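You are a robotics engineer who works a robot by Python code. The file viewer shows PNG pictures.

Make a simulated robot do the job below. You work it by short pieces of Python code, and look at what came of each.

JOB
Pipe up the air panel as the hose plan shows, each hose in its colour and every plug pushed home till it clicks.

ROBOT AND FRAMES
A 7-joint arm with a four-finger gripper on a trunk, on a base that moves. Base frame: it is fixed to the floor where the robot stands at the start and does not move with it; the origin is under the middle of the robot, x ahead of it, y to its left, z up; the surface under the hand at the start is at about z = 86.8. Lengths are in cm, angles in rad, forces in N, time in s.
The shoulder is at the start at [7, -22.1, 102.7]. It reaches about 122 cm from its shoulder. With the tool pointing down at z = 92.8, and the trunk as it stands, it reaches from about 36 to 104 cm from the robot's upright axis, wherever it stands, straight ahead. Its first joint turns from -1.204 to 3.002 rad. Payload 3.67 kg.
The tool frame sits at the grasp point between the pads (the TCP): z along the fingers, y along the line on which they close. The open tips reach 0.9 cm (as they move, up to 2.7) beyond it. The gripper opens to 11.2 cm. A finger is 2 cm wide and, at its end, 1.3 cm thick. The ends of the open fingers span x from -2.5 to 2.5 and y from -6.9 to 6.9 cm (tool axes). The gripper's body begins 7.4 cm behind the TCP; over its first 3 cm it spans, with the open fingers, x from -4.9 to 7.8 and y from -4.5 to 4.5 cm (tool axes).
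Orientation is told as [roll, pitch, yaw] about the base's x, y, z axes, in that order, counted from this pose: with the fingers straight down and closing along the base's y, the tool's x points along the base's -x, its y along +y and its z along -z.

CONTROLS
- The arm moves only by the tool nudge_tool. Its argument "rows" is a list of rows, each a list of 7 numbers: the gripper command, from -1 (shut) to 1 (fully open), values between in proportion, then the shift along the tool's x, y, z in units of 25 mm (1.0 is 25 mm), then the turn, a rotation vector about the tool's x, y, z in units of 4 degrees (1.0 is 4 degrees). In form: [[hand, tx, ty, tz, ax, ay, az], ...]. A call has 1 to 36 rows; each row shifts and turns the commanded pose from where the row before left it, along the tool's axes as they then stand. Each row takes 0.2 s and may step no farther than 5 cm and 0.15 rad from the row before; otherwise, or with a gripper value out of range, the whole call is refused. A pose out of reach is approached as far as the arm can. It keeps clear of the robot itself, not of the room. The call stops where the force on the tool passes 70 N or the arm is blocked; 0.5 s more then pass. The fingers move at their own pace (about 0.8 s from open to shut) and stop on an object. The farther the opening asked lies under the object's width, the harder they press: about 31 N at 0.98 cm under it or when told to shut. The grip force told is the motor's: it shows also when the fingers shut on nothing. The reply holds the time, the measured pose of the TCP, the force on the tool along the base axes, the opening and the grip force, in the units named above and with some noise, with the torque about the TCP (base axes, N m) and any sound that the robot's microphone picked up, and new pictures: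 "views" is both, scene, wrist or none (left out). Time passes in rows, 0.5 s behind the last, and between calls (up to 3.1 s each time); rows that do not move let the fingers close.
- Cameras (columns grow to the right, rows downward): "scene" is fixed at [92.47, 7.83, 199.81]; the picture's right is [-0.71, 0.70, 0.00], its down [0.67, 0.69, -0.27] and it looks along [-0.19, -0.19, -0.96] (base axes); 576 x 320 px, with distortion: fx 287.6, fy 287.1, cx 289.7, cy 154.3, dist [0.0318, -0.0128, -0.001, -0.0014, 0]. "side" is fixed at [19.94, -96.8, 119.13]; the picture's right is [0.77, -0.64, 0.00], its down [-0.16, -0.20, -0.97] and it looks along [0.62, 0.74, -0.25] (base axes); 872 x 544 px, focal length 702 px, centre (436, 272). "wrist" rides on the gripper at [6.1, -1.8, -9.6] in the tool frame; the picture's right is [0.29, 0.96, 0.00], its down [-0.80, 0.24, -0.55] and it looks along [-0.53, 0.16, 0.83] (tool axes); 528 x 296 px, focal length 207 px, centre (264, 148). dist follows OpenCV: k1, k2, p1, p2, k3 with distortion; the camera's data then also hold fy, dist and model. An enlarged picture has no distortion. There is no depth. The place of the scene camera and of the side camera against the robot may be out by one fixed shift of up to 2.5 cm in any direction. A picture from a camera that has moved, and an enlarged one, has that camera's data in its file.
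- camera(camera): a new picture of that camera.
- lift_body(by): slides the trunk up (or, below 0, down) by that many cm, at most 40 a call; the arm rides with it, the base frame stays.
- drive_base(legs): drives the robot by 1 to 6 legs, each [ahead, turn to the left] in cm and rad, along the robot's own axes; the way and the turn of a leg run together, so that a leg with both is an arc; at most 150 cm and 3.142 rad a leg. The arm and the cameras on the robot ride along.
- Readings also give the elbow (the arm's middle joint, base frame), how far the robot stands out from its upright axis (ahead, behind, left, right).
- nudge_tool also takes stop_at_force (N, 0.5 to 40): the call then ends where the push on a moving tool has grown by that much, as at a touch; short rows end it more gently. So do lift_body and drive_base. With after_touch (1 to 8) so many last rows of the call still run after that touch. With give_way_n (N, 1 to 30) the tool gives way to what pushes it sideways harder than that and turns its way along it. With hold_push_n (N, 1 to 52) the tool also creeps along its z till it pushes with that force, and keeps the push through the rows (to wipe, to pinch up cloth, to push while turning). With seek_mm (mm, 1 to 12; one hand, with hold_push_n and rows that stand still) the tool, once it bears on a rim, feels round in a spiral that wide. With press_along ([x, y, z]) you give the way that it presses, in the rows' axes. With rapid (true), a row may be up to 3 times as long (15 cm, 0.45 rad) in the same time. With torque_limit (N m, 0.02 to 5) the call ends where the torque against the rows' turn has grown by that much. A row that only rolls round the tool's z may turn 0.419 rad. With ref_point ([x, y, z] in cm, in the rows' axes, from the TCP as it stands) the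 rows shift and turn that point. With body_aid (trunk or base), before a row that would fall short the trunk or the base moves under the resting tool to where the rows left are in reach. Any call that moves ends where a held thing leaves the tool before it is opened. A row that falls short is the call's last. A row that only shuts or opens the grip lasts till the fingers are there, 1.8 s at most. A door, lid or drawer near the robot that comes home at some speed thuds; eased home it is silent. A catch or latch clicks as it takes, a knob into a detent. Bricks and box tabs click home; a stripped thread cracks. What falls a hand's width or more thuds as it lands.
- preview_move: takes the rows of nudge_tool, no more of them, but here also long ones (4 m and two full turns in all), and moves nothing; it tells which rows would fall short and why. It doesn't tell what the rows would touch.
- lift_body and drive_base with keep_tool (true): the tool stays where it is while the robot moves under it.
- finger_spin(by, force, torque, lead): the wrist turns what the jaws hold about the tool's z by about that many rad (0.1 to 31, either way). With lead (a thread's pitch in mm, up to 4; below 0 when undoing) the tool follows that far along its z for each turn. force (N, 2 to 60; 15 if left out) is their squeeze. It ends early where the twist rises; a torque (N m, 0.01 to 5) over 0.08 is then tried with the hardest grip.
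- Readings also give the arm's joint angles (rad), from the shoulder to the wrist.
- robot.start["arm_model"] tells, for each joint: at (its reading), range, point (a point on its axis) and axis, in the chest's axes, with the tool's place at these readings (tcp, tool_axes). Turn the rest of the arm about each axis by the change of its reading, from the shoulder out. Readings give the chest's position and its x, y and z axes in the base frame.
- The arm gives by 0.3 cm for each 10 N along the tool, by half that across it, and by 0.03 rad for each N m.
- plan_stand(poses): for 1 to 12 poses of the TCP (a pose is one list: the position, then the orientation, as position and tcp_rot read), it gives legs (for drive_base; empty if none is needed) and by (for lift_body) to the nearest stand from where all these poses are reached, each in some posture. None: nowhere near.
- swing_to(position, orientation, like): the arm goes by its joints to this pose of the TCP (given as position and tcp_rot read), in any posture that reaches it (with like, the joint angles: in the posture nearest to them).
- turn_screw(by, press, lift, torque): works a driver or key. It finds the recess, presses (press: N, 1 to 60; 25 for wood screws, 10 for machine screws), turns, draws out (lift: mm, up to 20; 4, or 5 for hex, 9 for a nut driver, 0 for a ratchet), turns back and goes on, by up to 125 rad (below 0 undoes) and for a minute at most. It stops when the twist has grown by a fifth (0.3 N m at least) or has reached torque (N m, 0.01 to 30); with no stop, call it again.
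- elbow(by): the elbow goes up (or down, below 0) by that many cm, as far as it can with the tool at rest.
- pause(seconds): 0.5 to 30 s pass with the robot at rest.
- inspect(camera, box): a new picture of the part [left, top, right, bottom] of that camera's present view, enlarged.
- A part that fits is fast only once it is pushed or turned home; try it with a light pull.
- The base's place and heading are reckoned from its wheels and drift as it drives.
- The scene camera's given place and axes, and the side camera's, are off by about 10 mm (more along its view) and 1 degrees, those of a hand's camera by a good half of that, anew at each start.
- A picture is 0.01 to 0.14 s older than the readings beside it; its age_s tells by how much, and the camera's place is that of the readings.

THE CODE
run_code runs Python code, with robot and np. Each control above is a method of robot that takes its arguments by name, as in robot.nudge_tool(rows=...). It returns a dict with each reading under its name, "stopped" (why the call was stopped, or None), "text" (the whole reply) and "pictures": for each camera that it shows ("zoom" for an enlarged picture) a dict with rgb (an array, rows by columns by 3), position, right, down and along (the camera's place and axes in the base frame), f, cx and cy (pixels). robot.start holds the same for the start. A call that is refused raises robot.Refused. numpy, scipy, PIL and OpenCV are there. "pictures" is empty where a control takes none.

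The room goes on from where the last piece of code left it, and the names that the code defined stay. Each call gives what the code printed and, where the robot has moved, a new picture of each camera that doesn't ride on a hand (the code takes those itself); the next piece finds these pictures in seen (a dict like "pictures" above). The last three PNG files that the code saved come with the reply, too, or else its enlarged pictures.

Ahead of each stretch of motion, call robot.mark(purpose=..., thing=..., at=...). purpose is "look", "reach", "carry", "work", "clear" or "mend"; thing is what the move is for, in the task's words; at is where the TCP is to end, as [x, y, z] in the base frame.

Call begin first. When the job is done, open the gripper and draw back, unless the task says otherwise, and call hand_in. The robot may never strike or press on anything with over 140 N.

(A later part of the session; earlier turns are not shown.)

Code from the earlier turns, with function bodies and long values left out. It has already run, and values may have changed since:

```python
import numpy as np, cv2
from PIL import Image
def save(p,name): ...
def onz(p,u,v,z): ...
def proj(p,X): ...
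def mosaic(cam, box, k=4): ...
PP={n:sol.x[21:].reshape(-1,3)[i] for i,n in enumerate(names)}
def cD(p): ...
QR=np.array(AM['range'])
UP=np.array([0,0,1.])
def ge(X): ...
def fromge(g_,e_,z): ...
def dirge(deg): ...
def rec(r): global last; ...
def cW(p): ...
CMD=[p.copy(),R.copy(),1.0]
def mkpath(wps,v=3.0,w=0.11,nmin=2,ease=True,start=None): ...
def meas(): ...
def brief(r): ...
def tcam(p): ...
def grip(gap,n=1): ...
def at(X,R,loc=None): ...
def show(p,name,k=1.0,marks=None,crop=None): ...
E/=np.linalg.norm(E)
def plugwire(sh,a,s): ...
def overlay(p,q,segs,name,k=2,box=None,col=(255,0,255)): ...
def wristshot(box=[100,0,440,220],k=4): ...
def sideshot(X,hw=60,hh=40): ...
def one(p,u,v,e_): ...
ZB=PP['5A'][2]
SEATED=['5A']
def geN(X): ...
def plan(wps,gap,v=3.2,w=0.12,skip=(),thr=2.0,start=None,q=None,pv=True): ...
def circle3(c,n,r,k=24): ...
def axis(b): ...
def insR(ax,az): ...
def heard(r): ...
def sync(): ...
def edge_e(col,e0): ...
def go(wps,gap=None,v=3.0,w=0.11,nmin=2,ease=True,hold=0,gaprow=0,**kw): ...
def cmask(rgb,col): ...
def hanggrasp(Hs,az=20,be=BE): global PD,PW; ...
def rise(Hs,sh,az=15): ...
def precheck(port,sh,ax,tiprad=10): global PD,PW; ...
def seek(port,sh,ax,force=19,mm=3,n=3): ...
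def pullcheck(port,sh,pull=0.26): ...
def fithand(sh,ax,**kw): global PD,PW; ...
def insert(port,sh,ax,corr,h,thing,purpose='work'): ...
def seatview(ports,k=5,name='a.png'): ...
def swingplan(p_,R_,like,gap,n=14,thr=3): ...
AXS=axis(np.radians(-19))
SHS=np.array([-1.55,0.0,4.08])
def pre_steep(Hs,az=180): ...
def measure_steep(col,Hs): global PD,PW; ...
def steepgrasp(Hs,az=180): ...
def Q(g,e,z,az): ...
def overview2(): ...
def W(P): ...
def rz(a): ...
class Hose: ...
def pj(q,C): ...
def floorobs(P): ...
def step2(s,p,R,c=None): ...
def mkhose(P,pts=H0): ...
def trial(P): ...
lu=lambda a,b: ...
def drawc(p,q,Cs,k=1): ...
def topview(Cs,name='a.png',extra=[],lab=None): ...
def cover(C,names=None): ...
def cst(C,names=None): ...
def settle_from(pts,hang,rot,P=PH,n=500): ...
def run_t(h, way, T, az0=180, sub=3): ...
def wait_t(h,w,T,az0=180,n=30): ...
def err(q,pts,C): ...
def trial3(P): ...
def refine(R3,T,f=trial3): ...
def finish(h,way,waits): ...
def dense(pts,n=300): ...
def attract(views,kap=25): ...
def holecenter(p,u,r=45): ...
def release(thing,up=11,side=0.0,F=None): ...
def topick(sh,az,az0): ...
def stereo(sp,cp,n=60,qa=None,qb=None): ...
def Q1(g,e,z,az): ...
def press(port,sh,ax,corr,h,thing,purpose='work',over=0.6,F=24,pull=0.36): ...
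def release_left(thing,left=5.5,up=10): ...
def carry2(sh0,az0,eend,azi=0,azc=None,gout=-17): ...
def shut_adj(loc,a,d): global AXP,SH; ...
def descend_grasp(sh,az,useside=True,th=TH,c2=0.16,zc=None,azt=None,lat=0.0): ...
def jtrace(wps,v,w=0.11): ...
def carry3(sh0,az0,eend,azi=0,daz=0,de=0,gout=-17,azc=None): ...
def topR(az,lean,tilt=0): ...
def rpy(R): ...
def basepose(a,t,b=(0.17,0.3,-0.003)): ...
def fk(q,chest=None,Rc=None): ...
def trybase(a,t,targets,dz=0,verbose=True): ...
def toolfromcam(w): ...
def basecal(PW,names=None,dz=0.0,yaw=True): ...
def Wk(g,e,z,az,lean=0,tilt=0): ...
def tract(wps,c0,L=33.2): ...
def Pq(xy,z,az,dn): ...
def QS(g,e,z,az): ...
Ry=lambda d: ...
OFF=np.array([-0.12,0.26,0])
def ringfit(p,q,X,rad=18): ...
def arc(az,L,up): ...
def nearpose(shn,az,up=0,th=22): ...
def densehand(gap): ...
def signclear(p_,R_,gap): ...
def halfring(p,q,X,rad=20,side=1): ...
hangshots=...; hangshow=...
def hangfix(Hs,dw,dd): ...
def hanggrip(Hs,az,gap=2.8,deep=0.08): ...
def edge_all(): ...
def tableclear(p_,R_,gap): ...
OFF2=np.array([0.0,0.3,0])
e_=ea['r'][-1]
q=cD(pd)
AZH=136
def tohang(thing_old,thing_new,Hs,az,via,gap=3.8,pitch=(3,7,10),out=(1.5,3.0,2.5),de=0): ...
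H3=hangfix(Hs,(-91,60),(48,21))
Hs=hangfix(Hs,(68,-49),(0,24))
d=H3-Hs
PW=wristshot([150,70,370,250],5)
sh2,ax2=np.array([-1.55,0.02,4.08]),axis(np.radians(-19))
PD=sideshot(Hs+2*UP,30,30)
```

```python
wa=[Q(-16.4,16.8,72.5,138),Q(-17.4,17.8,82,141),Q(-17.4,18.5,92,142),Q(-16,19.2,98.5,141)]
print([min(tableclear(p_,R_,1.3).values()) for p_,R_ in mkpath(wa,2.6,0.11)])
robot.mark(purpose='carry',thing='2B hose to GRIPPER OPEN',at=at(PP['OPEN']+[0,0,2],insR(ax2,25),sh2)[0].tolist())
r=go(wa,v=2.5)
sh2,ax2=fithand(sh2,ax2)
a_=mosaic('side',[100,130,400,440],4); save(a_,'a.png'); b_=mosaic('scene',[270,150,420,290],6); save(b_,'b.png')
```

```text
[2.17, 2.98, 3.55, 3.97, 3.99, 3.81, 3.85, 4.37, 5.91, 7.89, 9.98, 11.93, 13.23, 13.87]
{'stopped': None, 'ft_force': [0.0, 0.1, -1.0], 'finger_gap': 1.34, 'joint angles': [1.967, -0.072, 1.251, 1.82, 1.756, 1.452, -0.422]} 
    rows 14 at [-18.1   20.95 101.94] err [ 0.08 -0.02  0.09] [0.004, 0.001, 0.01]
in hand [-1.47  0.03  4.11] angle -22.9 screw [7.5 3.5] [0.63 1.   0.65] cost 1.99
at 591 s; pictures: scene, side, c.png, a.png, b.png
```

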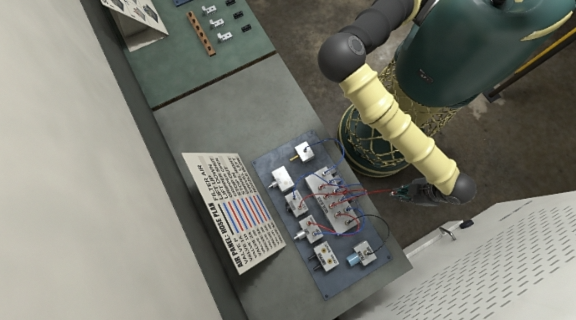

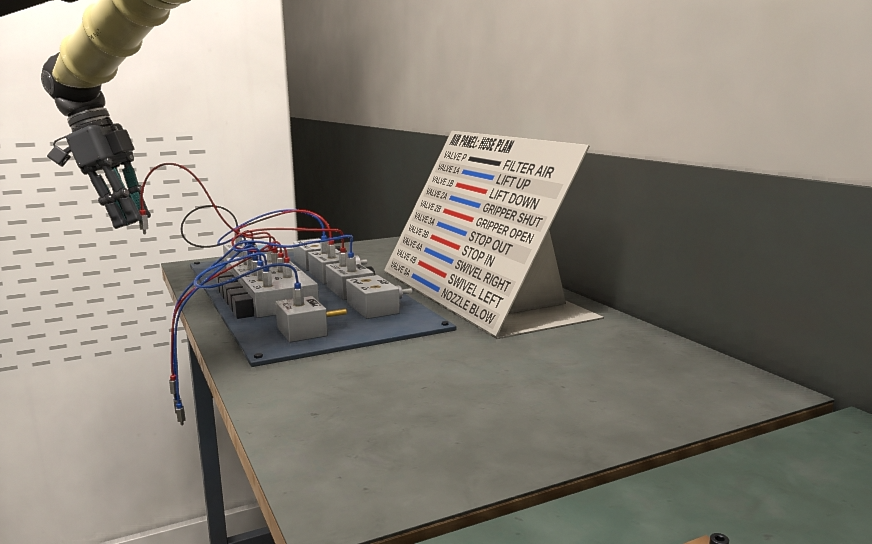

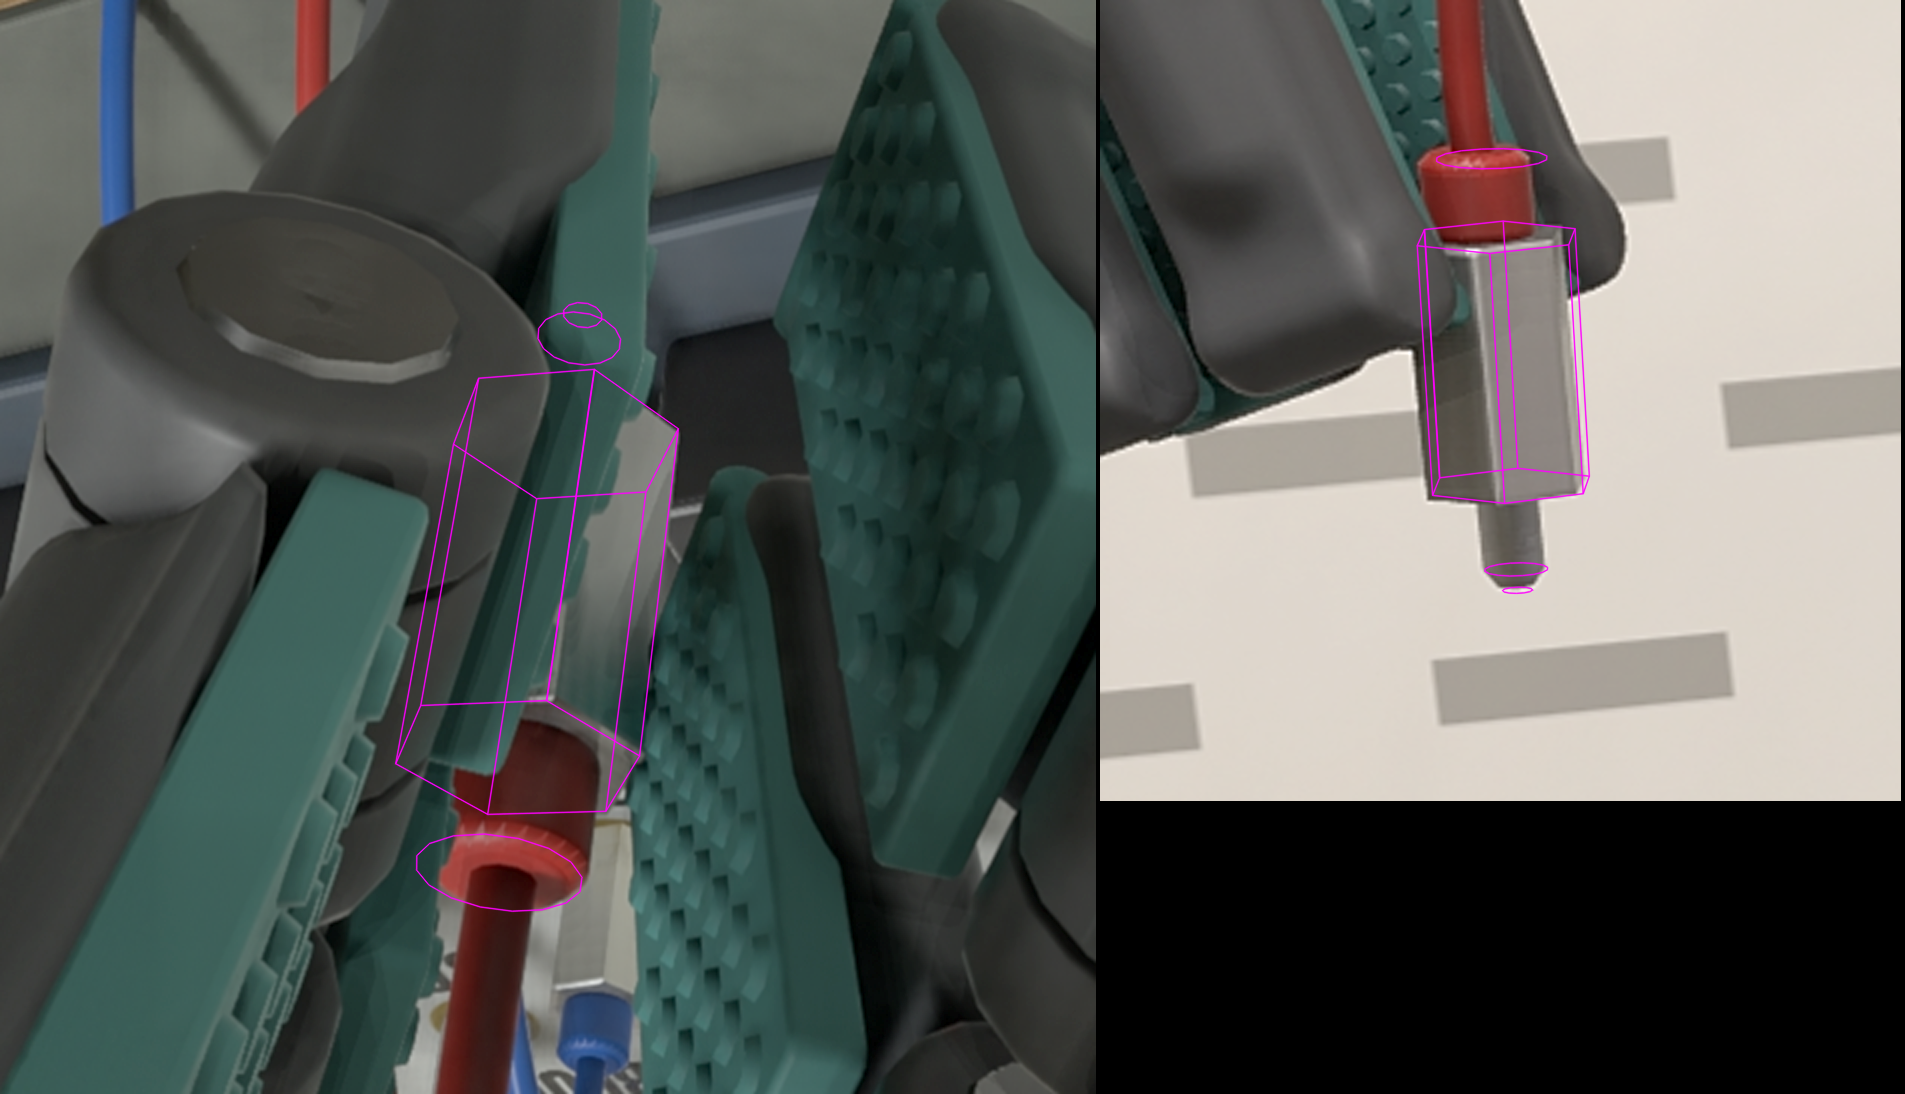

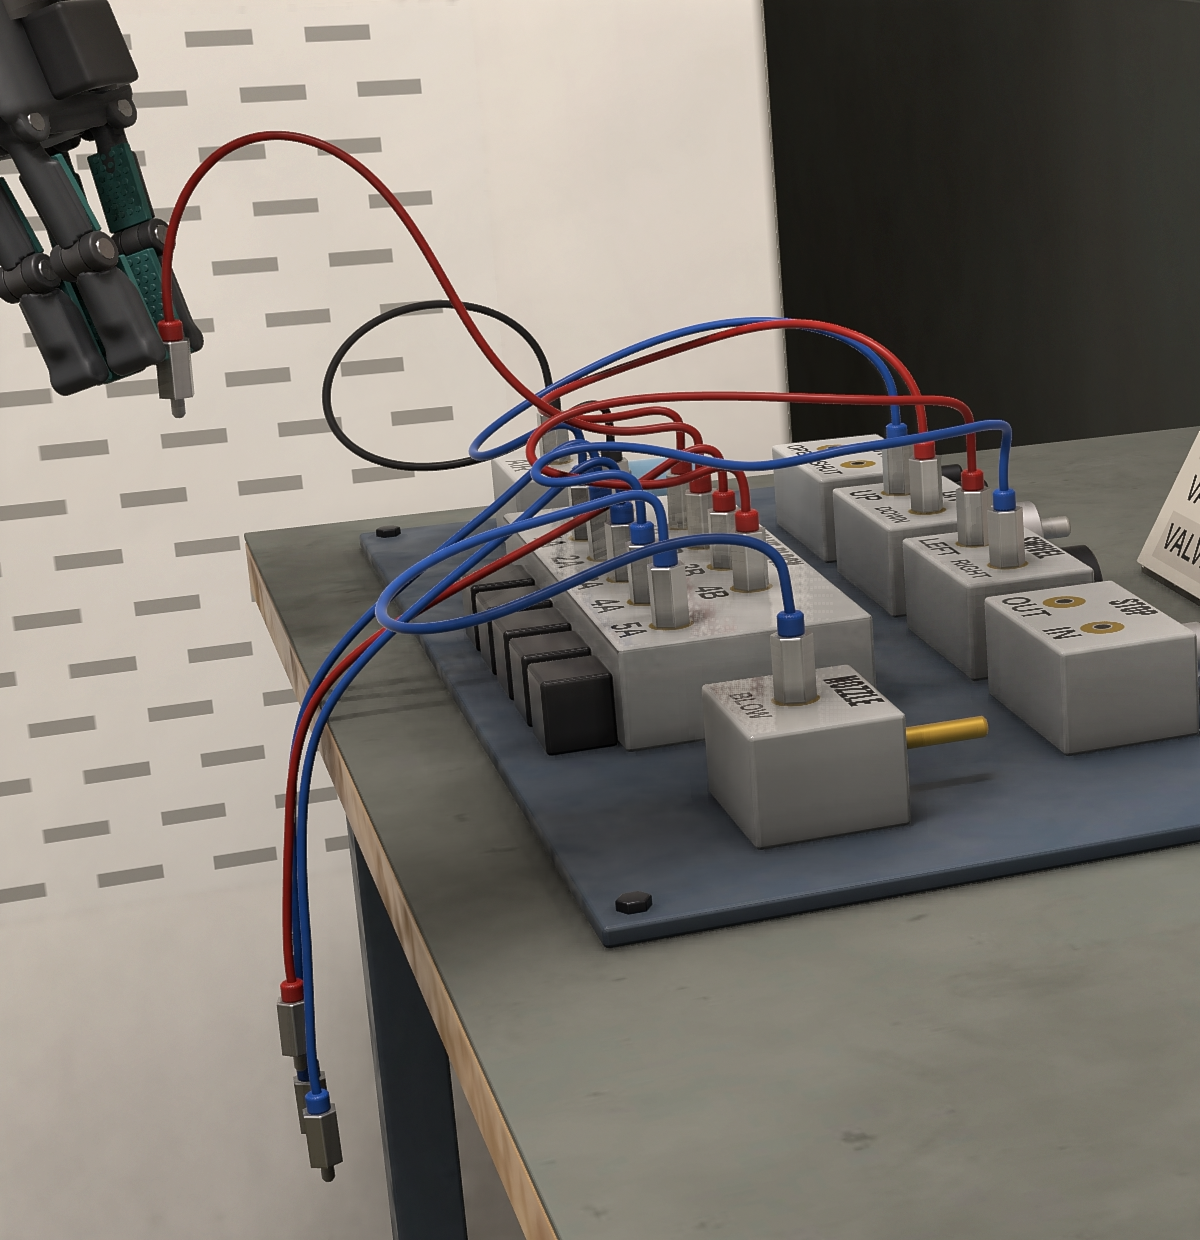

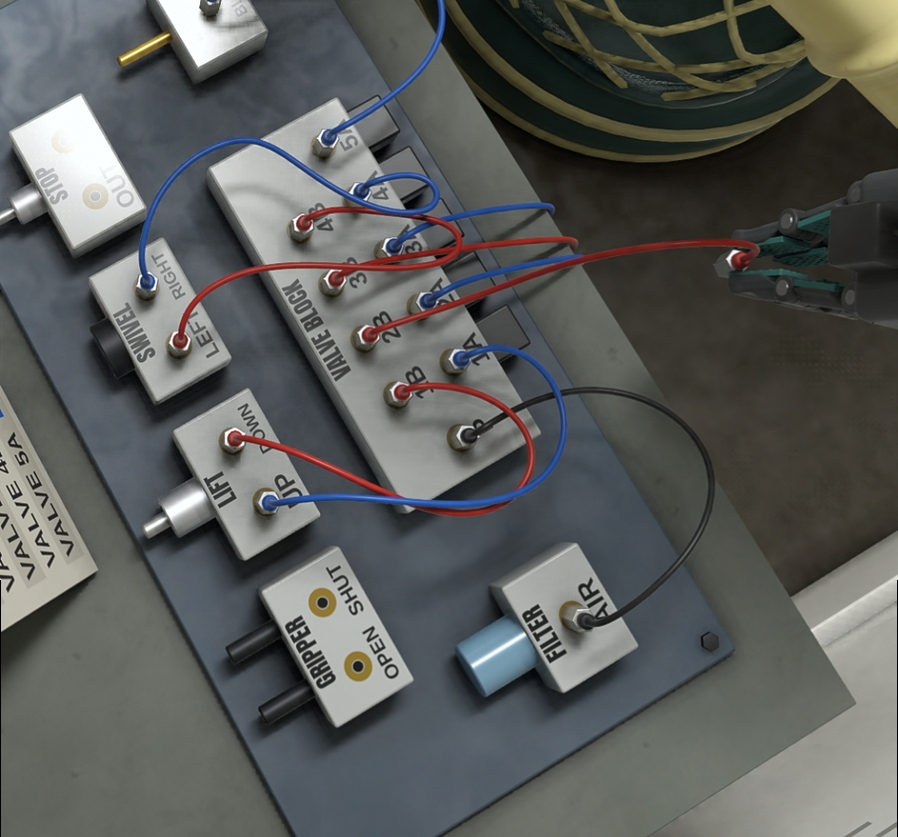

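```python
sh2,ax2=np.array([-1.45,0.04,4.11]),axis(np.radians(-20.7)); sync()
for az in(95,105,115,125):
    wb=[Q(-11,21,104,138),Q(-3,24,107,az*.4+138*.6),Q(6,27,106.5,az*.75+138*.25),Q(13,28.5,102,az+2),Q(14.6,28.6,96,az),at(PP['OPEN']+OFF2+[0,0,2.0],insR(ax2,az),sh2)]
    print(az); pe,q1=plan(wb+[at(PP['OPEN']+OFF2+[0,0,-.5],insR(ax2,az),sh2)],1.3,v=2.6,thr=0)
```

```text
95
21 rows; end q [ 1.46 -0.38  1.67  0.43  1.2   1.83 -0.61] margin 0.02 j 2 err 1.77 step 0.3 min|q6| 1.46 elb [ 54.   1. 117.]
   near: {}
    would fall short: row 19 (row 19: joint 2 at its end (1 is at the shoulder); short by 0.9 cm and 0.0 rad; no clear posture reaches the last pose from here; it does with the base 10.0 cm ahead and 0.0 to the left; it does with the tool turned by [0.524, -0.087, 0.0] rad about the base axes; with body_aid the robot looks for a place from which the rows are in reach)
105
21 rows; end q [ 1.56 -0.38  1.28  0.48  1.58  1.7  -0.73] margin 0.02 j 2 err 0.0 step 0.16 min|q6| 1.46 elb [ 54.   1. 120.]
   near: {}
    every row is in reach
115
21 rows; end q [ 1.65 -0.35  1.08  0.64  1.77  1.58 -0.81] margin 0.06 j 2 err 0.0 step 0.1 min|q6| 1.46 elb [ 55.  -1. 124.]
   near: {}
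    every row is in reach
125
20 rows; end q [ 1.68 -0.3   1.09  0.77  1.73  1.52 -0.9 ] margin 0.1 j 2 err 0.0 step 0.09 min|q6| 1.46 elb [ 56.  -3. 126.]
   near: {}
    every row is in reach
at 591 s; pictures: scene, side
```

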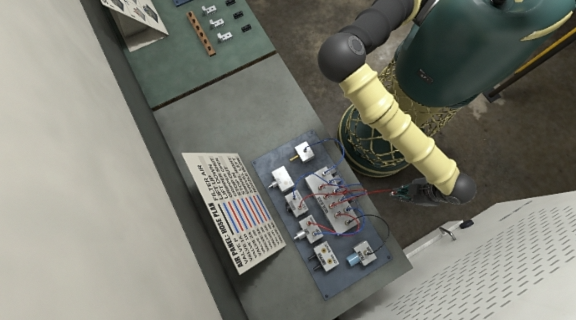

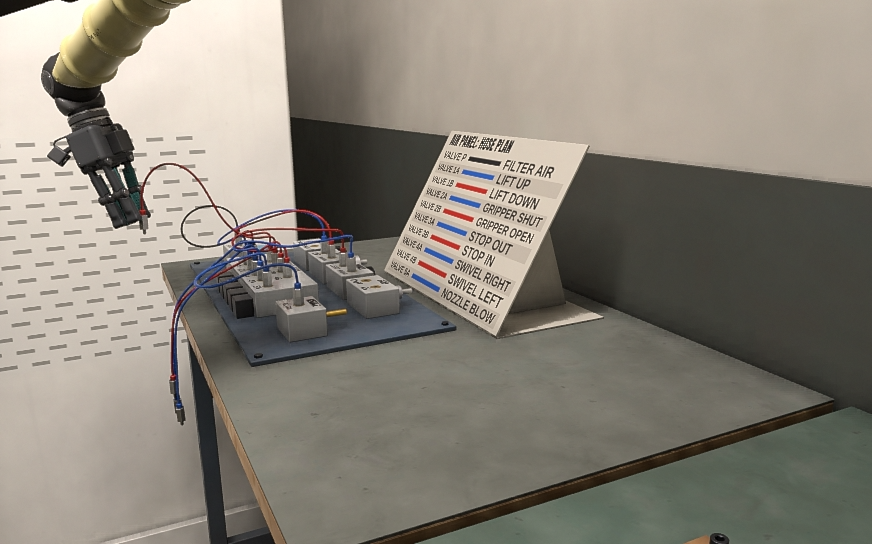

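```python
def shifted(wps,dx,th=0.0):
    Rz=rz(-np.degrees(th)); b=np.array([dx*np.cos(th/2),dx*np.sin(th/2),0]); return [(Rz@(p_-b),Rz@R_) for p_,R_ in wps]
for dx,th in((8,0.0),(10,0.0),(9,0.08)):
    print('drive',dx,th)
    for nm,w in(('OPEN',[Q(-3,24,106,110),Q(6,28,106,80),at(PP['OPEN']+[0,0,0],insR(ax2,50),sh2)]),('SHUT',[Q(-3,24,106,110),Q(6,28,106,80),at(PP['SHUT'],insR(ax2,30),sh2)]),('hang',[Q(-19,16,90,140),Q(-14.3,10.5,66,150)]),('IN',[Q(0,14,106,90),Q(12,2,106,20),at(PP['IN'],insR(ax2,-30),sh2)])):
        qs,me=jtrace(shifted(w,dx,th),2.6); print('  ',nm,qs[-1],round(me,2),'margin',np.minimum(qs-QR[:,0],QR[:,1]-qs).min().round(2))
print([l for l in last['text'].split('\n') if 'stands' in l or 'trunk' in l])
```

```text
drive 8 0.0
   OPEN [ 1.67 -0.28  1.07  0.67  2.14  1.68  0.24] 0.0 margin 0.12
   SHUT [ 1.71 -0.13  1.07  0.88  2.24  1.57  0.59] 0.0 margin 0.18
   hang [ 1.66 -0.2   0.79  1.94  1.26  1.16 -0.12] 0.0 margin 0.2
   IN [2.   0.61 0.79 1.69 2.33 1.06 1.41] 0.0 margin 0.33
drive 10 0.0
   OPEN [ 1.7  -0.25  1.07  0.78  2.16  1.64  0.3 ] 0.0 margin 0.15
   SHUT [ 1.74 -0.1   1.06  0.97  2.25  1.53  0.64] 0.0 margin 0.2
   hang [ 1.66 -0.23  0.79  1.97  1.26  1.16 -0.07] 0.0 margin 0.17
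   IN [2.02 0.62 0.78 1.74 2.31 1.04 1.44] 0.0 margin 0.33
drive 9 0.08
   OPEN [ 1.71 -0.14  1.05  0.86  2.17  1.62  0.32] 0.0 margin 0.26
   SHUT [1.75 0.   1.04 1.02 2.25 1.51 0.65] 0.0 margin 0.3
   hang [ 1.66 -0.13  0.78  2.    1.24  1.17 -0.05] 0.0 margin 0.27
   IN [2.05 0.73 0.74 1.77 2.29 1.05 1.45] 0.0 margin 0.34
['trunk travel left (down, up): [-66.7, 17.3]', 'stands out: [63.5, 28.0, 35.1, 30.0]']
at 591 s; pictures: none, as the robot has not moved
```

```python
robot.mark(purpose='carry',thing='2B hose to GRIPPER OPEN',at=at(PP['OPEN']+[0,0,2],insR(ax2,50),sh2)[0].tolist())
r=go([Q(-13.5,19.4,103,132),Q(-9.5,19.5,106,116)],v=2.5)
r=rec(robot.drive_base(legs=[[9,0.08]])); brief(r); print(r['robot x, y, heading']); sync(); print(ge(CMD[0]+CMD[1]@sh2))
az=50
wb=[Q(5,28,106.3,92),Q(13,29,102,60),Q(14.6,28.8,96,az+1),at(PP['OPEN']+OFF2+[0,0,2.1],insR(ax2,az),sh2)]
pe,q1=plan(wb,1.3,v=2.5,thr=3); qs,me=jtrace(wb,2.5)
if me<0.2 and not r['stopped']:
    r=go(wb,v=2.4)
    corr,hh,cw=precheck('OPEN',sh2,ax2)
    b_=mosaic('scene',[270,150,410,290],6); save(b_,'c.png')
```

```text
{'stopped': None, 'ft_force': [0.1, 0.3, -1.3], 'finger_gap': 1.34, 'joint angles': [2.018, -0.068, 1.26, 1.588, 1.943, 1.607, -0.243]} 
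    rows 7 at [-11.07  21.94 109.06] err [-0.31  0.   -0.27] [-0.004, -0.003, -0.006]
{'stopped': None, 'time_s': 595.0, 'ft_force': [-0.6, 0.8, -0.3], 'wrist_torque': [0.01, -0.03, 0.01], 'finger_gap': 1.34, 'gripper_force': 30.3, 'joint angles': [2.018, -0.066, 1.26, 1.588, 1.941, 1.606, -0.244], 'elbow': [64.42, -10.25, 143.27]}
[9.43, 0.21, 0.086]
[ -3.78  26.04 105.82]
15 rows; end q [ 1.73 -0.14  1.07  0.86  2.17  1.64  0.33] margin 0.27 j 2 err 0.0 step 0.08 min|q6| 1.61 elb [ 68.  -7. 128.]
   near: {('finger', 'act'): (2.2, 14)}
    every row is in reach
{'stopped': None, 'ft_force': [0.4, -0.1, -0.3], 'finger_gap': 1.34, 'joint angles': [1.726, -0.143, 1.082, 0.845, 2.154, 1.651, 0.332]} 
    rows 16 at [16.36 31.34 96.48] err [0.05 0.28 0.  ] [-0.004, 0.0, 0.004]
ports seen {}
wrist: tip-port [0.06 0.55] tilt [ 0.   -0.23] screw [ 4.5 -1. ] 0.5
side: lateral -0.22 (wrist says -0.22 ) n [ 0.87 -0.49] shoulder height 2.14 (arm says 2.23 ) score 0.99
correction [-0.06 -0.55]
at 599 s; pictures: scene, side, b.png, a.png, c.png
```

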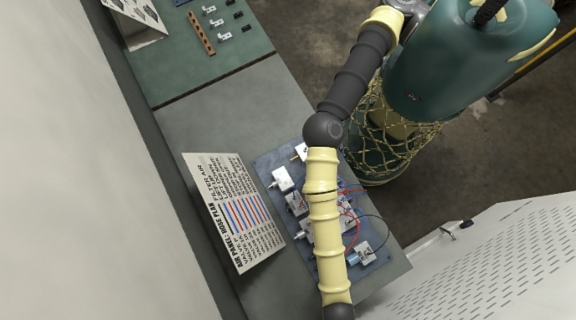

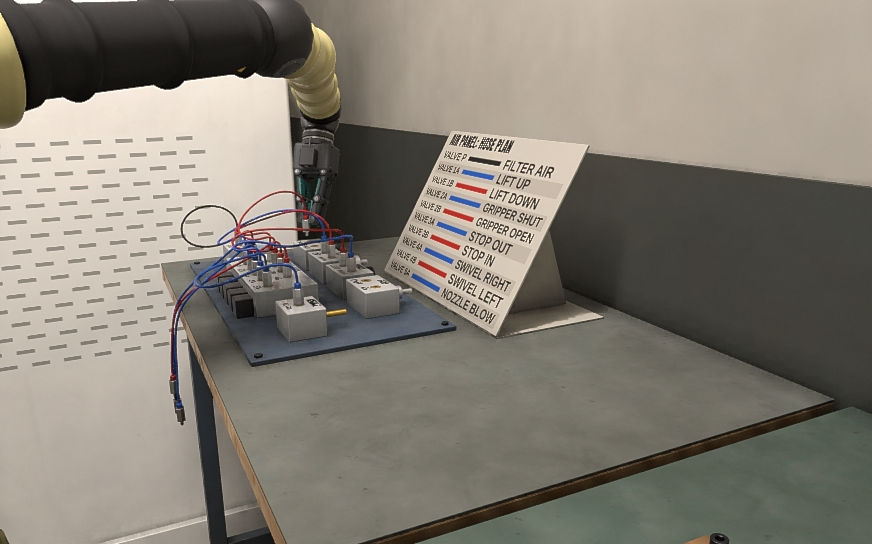

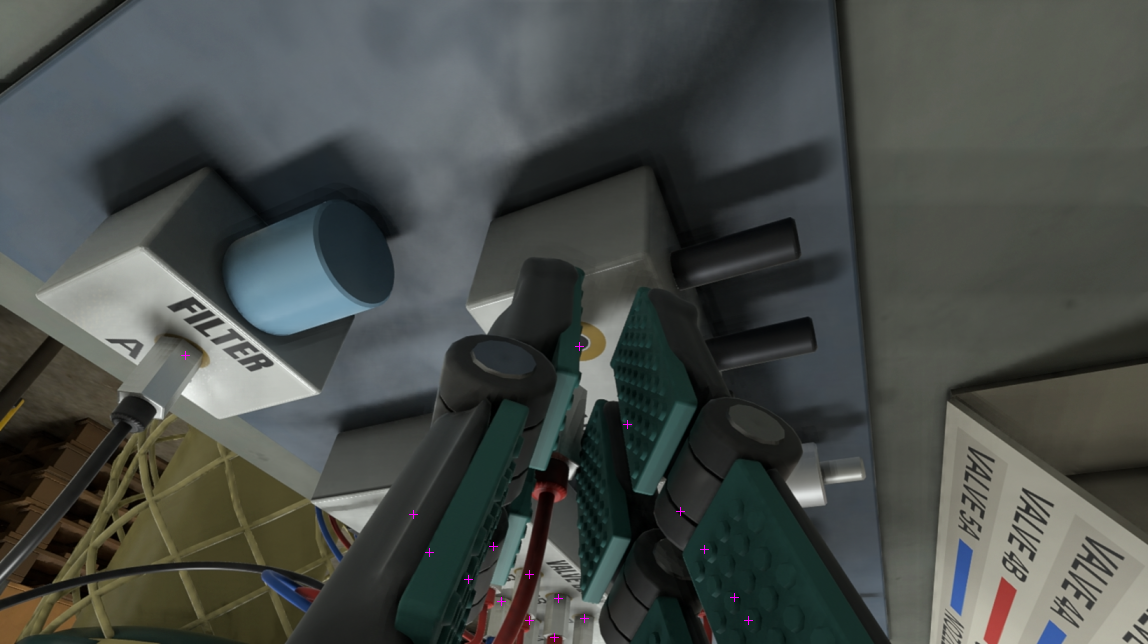

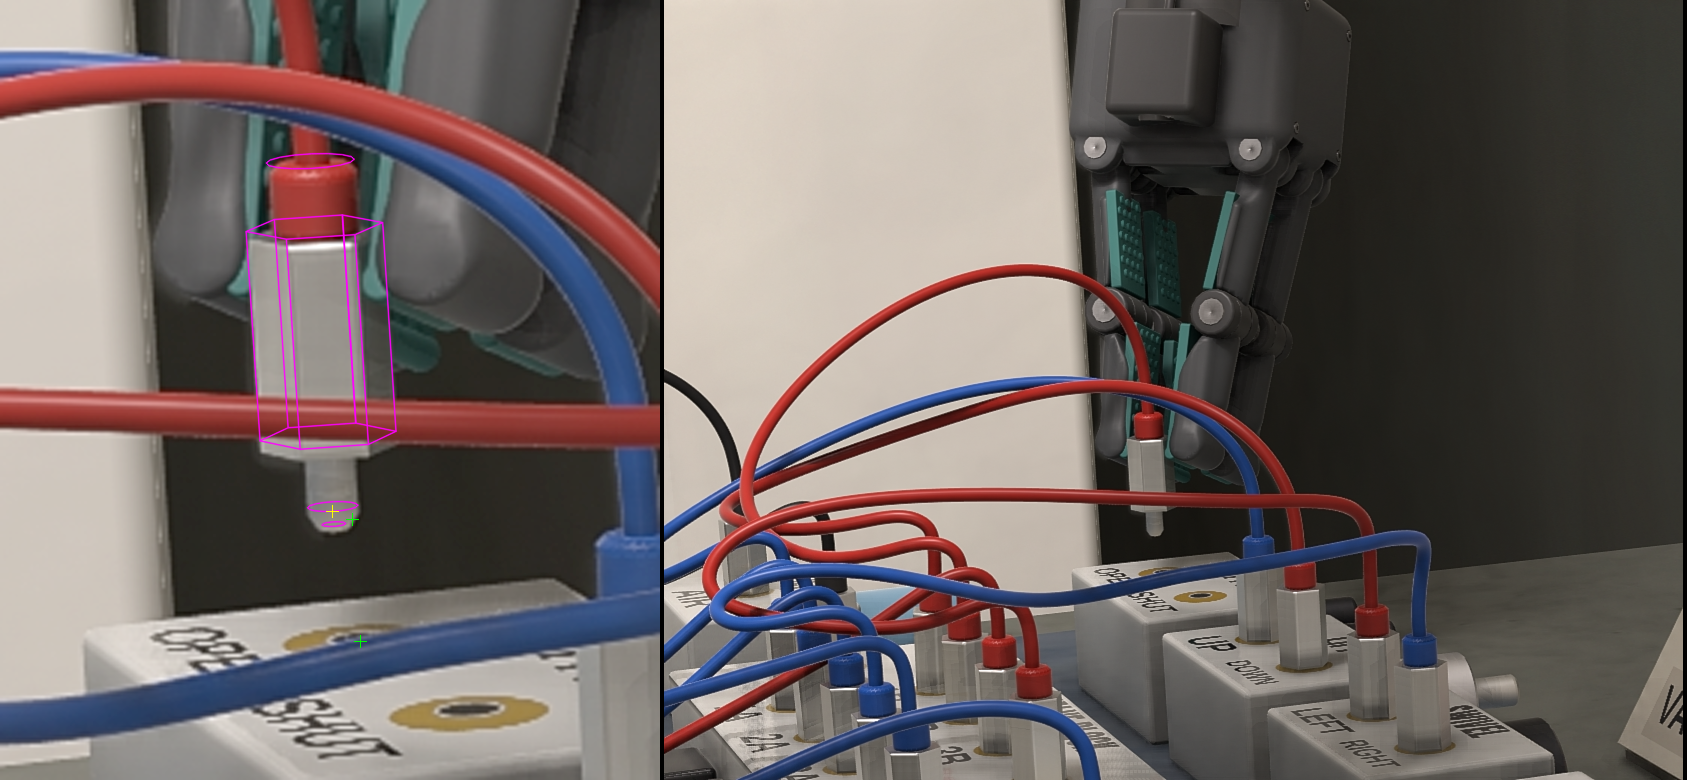

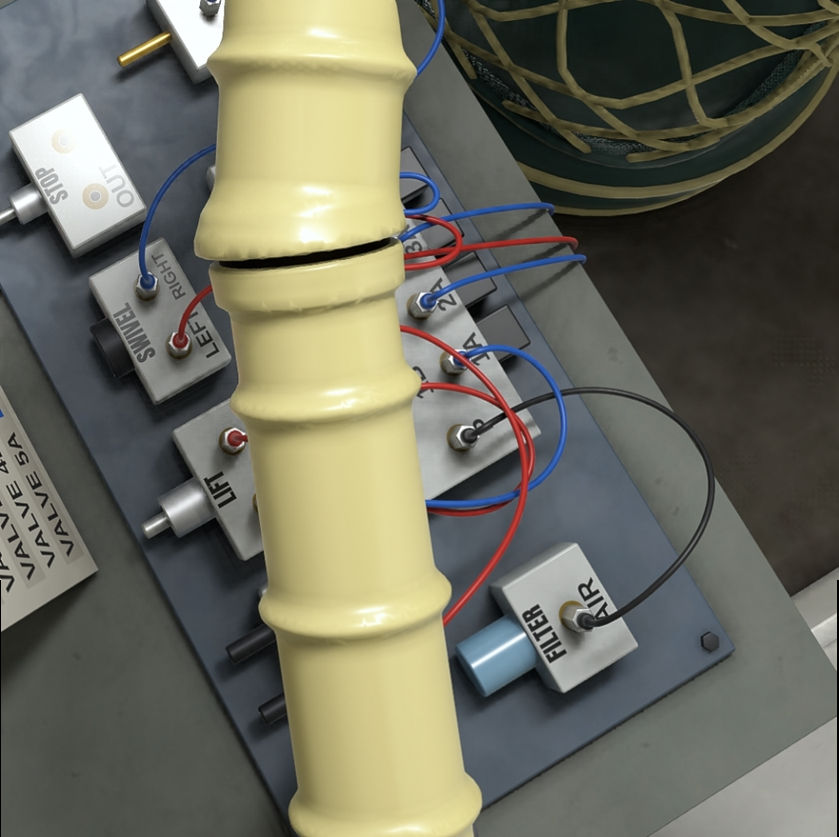

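```python
def wristcorr(port,sh,ax,dz=0.0):
    q=cW(PW); t,Rm=toolfromcam(PW); u,sc=halfring(PW,q,PP[port],rad=24)
    po=(onz(q,*u,ZB-dz)-PP[port])[:2]; cw=-((t+Rm@(sh+.75*ax)-PP[port])[:2]-po); print('ring',u-proj(q,PP[port]),round(sc,2),'port offset',po.round(2),'corr',cw.round(2))
    overlay(PW,q,[circle3(onz(q,*u,ZB),UP,.87,32),circle3(onz(q,*u,ZB),UP,.38,32)],'a.png',4,box=[u[0]-90,u[1]-70,u[0]+90,u[1]+70]); return cw
cw=wristcorr('OPEN',sh2,ax2); cw2=wristcorr('OPEN',sh2,ax2,-0.1)
```

```text
ring [-4. -7.] 0.97 port offset [0.06 0.21] corr [-0.   -0.34]
ring [-4. -7.] 0.97 port offset [0.13 0.29] corr [ 0.07 -0.26]
at 599 s; pictures: a.png
```

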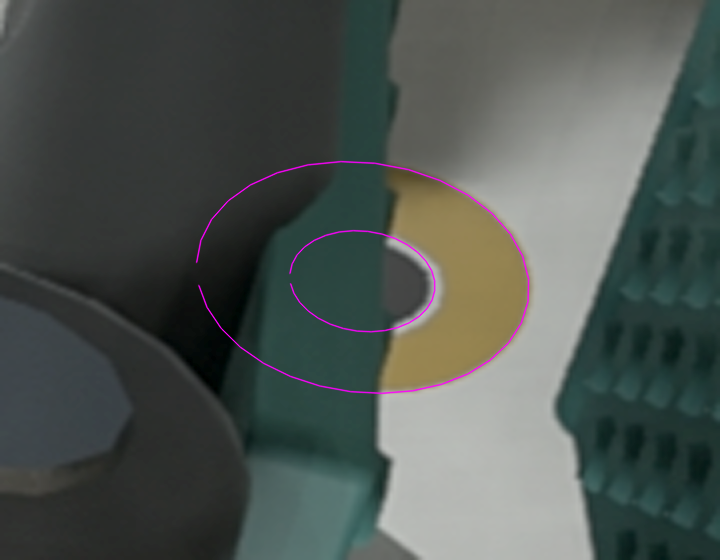

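```python
ok=press('OPEN',sh2,ax2,np.array([0.05,-0.31]),2.15,'2B hose plug into GRIPPER OPEN'); print(ok)
PD=sideshot(PP['OPEN']+[0,0,5],60,45); save(PD,'b.png')
ea=edge_all(); print(ea); e_=ea['b'][-1]
pd=sideshot(fromge(-14.3,e_,70),35,45); q=cD(pd); show(pd,'a.png',1.5,[(proj(q,fromge(-14.3,e_,z_)),) for z_ in(66,68,70,72,74)])
```

```text
{'stopped': None, 'ft_force': [0.9, 0.0, 11.5], 'finger_gap': 1.34} heard: snap shoulder [0.01 0.18 0.03] tilt [-0.4 -0.6]
{'stopped': None, 'ft_force': [-0.1, -1.8, -3.8], 'finger_gap': 1.34, 'joint angles': [1.705, -0.14, 1.075, 0.85, 2.14, 1.628, 0.332]} 
    rows 4 at [16.52 30.96 94.38] err [ 0.07  0.18 -0.1 ] [-0.004, -0.003, 0.005]
pull [0.21, -1.94, -3.37] rose by 0.0 
True
{'b': [10.05, 14.1], 'r': [12.75]}
at 602 s; pictures: scene, side, b.png, a.png
```

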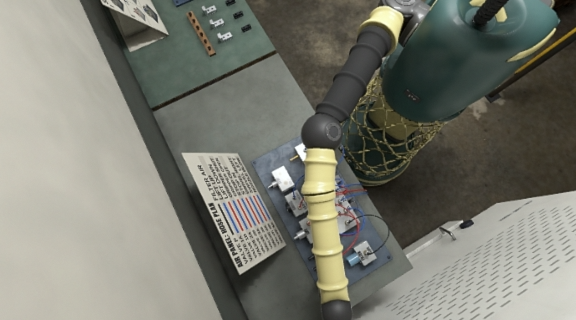

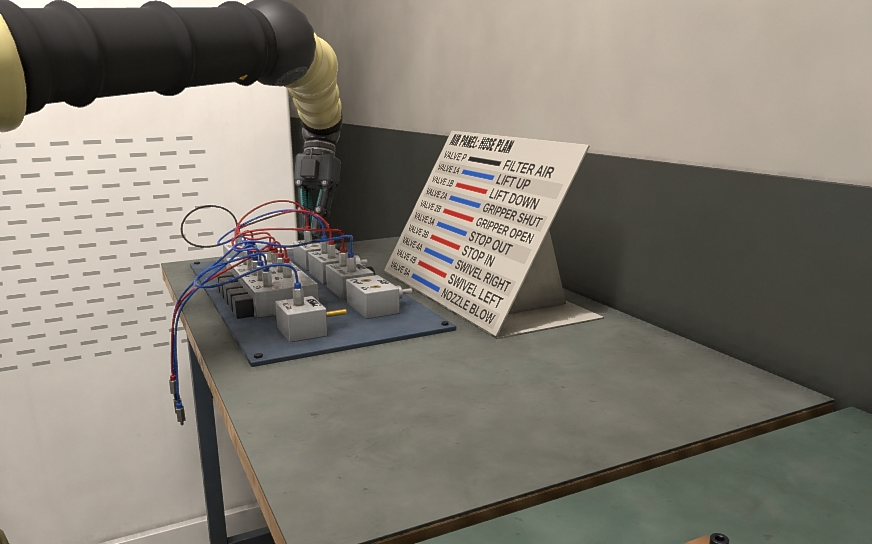

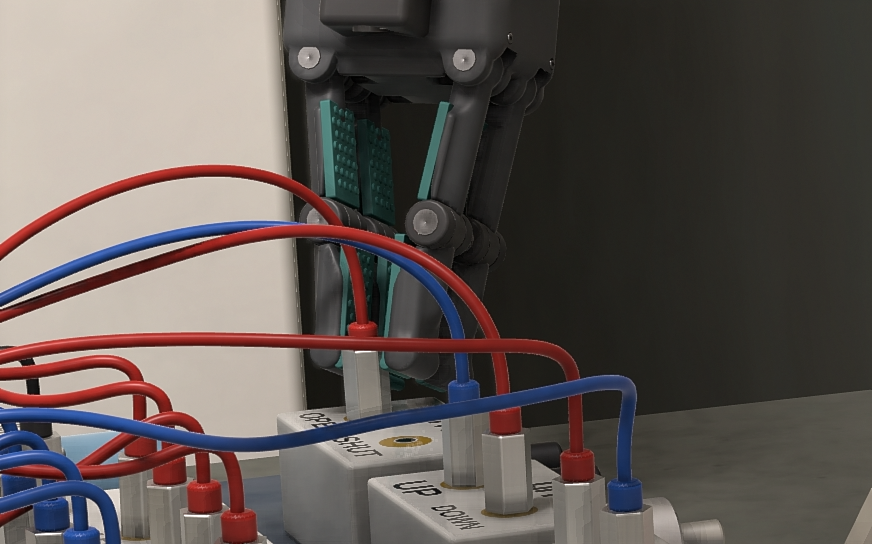

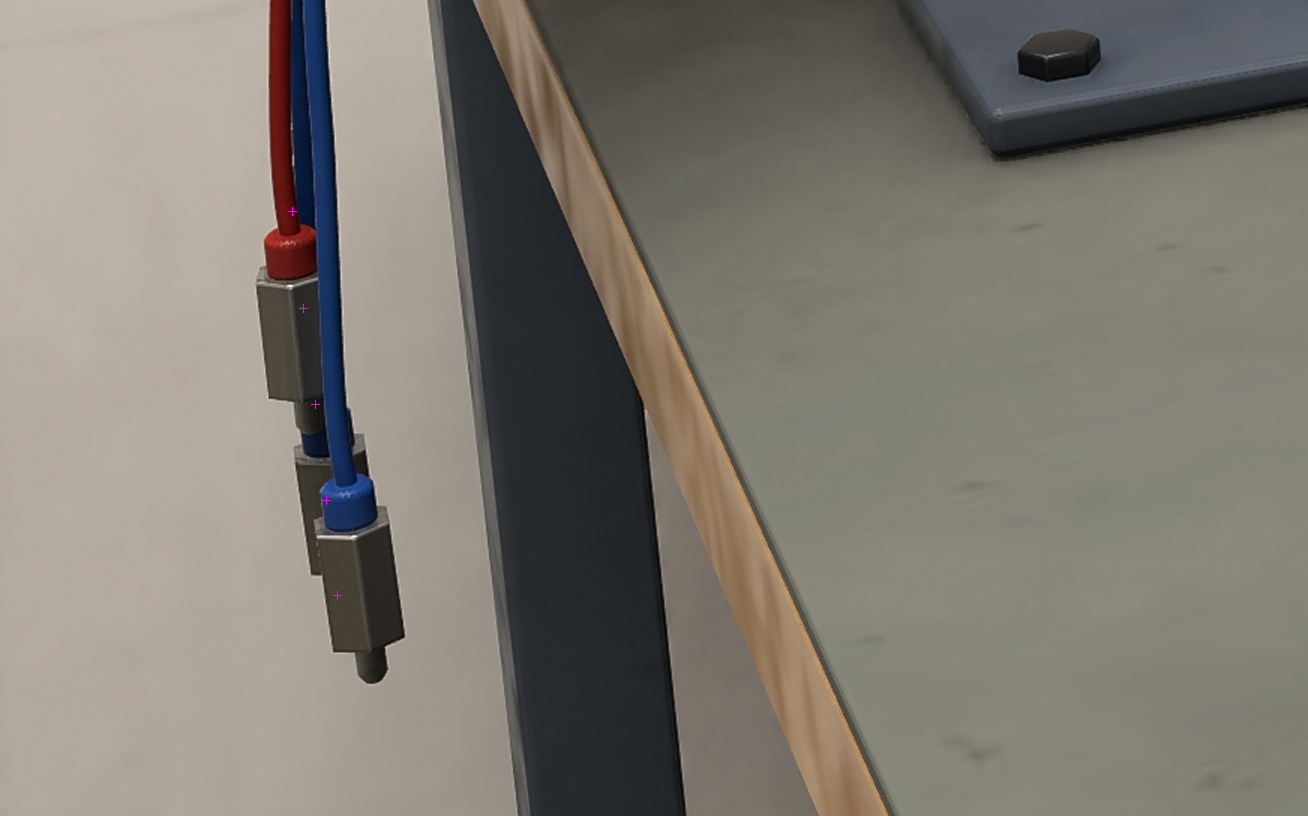

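```python
Hs=one(q,327/1.5,433/1.5,e_+0.6)-2.75*UP+OFF2; print(ge(Hs)); AZH=136
tohang('2B hose plug in GRIPPER OPEN','other plug of the 2A hose',Hs,AZH,[QS(6,28,107.5,74),QS(-9,22.5,106.5,104)])
```

```text
[-14.18  14.99  66.37]
30 rows; end q [ 1.65 -0.23  0.85  1.83  1.45  1.17  0.04] margin 0.16 j 2 err 0.0 step 0.1 min|q6| 1.17 elb [ 67.  -2. 124.]
   near: {('finger', 'act'): (1.71, 0), ('finger', 'rods'): (2.32, 0)}
    every row is in reach
[[ 1.71 -0.14  1.08  0.84  2.14  1.62  0.33]
 [ 1.87 -0.1   1.15  0.93  2.14  1.62  0.28]
 [ 1.99 -0.04  1.22  1.41  2.11  1.64  0.14]
 [ 2.04 -0.03  1.3   1.8   2.02  1.54  0.08]
 [ 1.94 -0.14  1.21  1.96  1.81  1.39  0.06]
 [ 1.76 -0.23  0.98  1.91  1.57  1.25  0.06]]
{'stopped': None, 'time_s': 603.1, 'ft_force': [-0.2, 0.0, -0.5], 'wrist_torque': [-0.01, -0.02, 0.03], 'finger_gap': 2.2, 'gripper_force': 0.1, 'joint angles': [1.703, -0.14, 1.075, 0.846, 2.14, 1.63, 0.328], 'elbow': [67.86, -6.33, 126.83]}
    mean force: [-0.13, -0.3, -0.99] | joints allow a turn about the tool's z of: [2.793, -3.316]
{'stopped': None, 'ft_force': [0.2, 0.0, -0.2], 'finger_gap': 2.2, 'joint angles': [1.852, -0.089, 1.155, 0.916, 2.138, 1.587, 0.361]} 
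    rows 7 at [ 17.99  32.76 107.09] err [-0.17 -0.09  0.21] [0.003, 0.005, -0.002]
{'stopped': None, 'ft_force': [0.3, -0.7, -0.1], 'finger_gap': 3.79, 'joint angles': [1.653, -0.229, 0.857, 1.838, 1.454, 1.173, 0.035]} 
    rows 27 at [-18.94  19.38  70.48] err [-0.17 -0.01  0.35] [0.001, 0.003, 0.002]
screw [ 5.  -0.5] 0.69
at 611 s; pictures: scene, side, a.png, b.png
```

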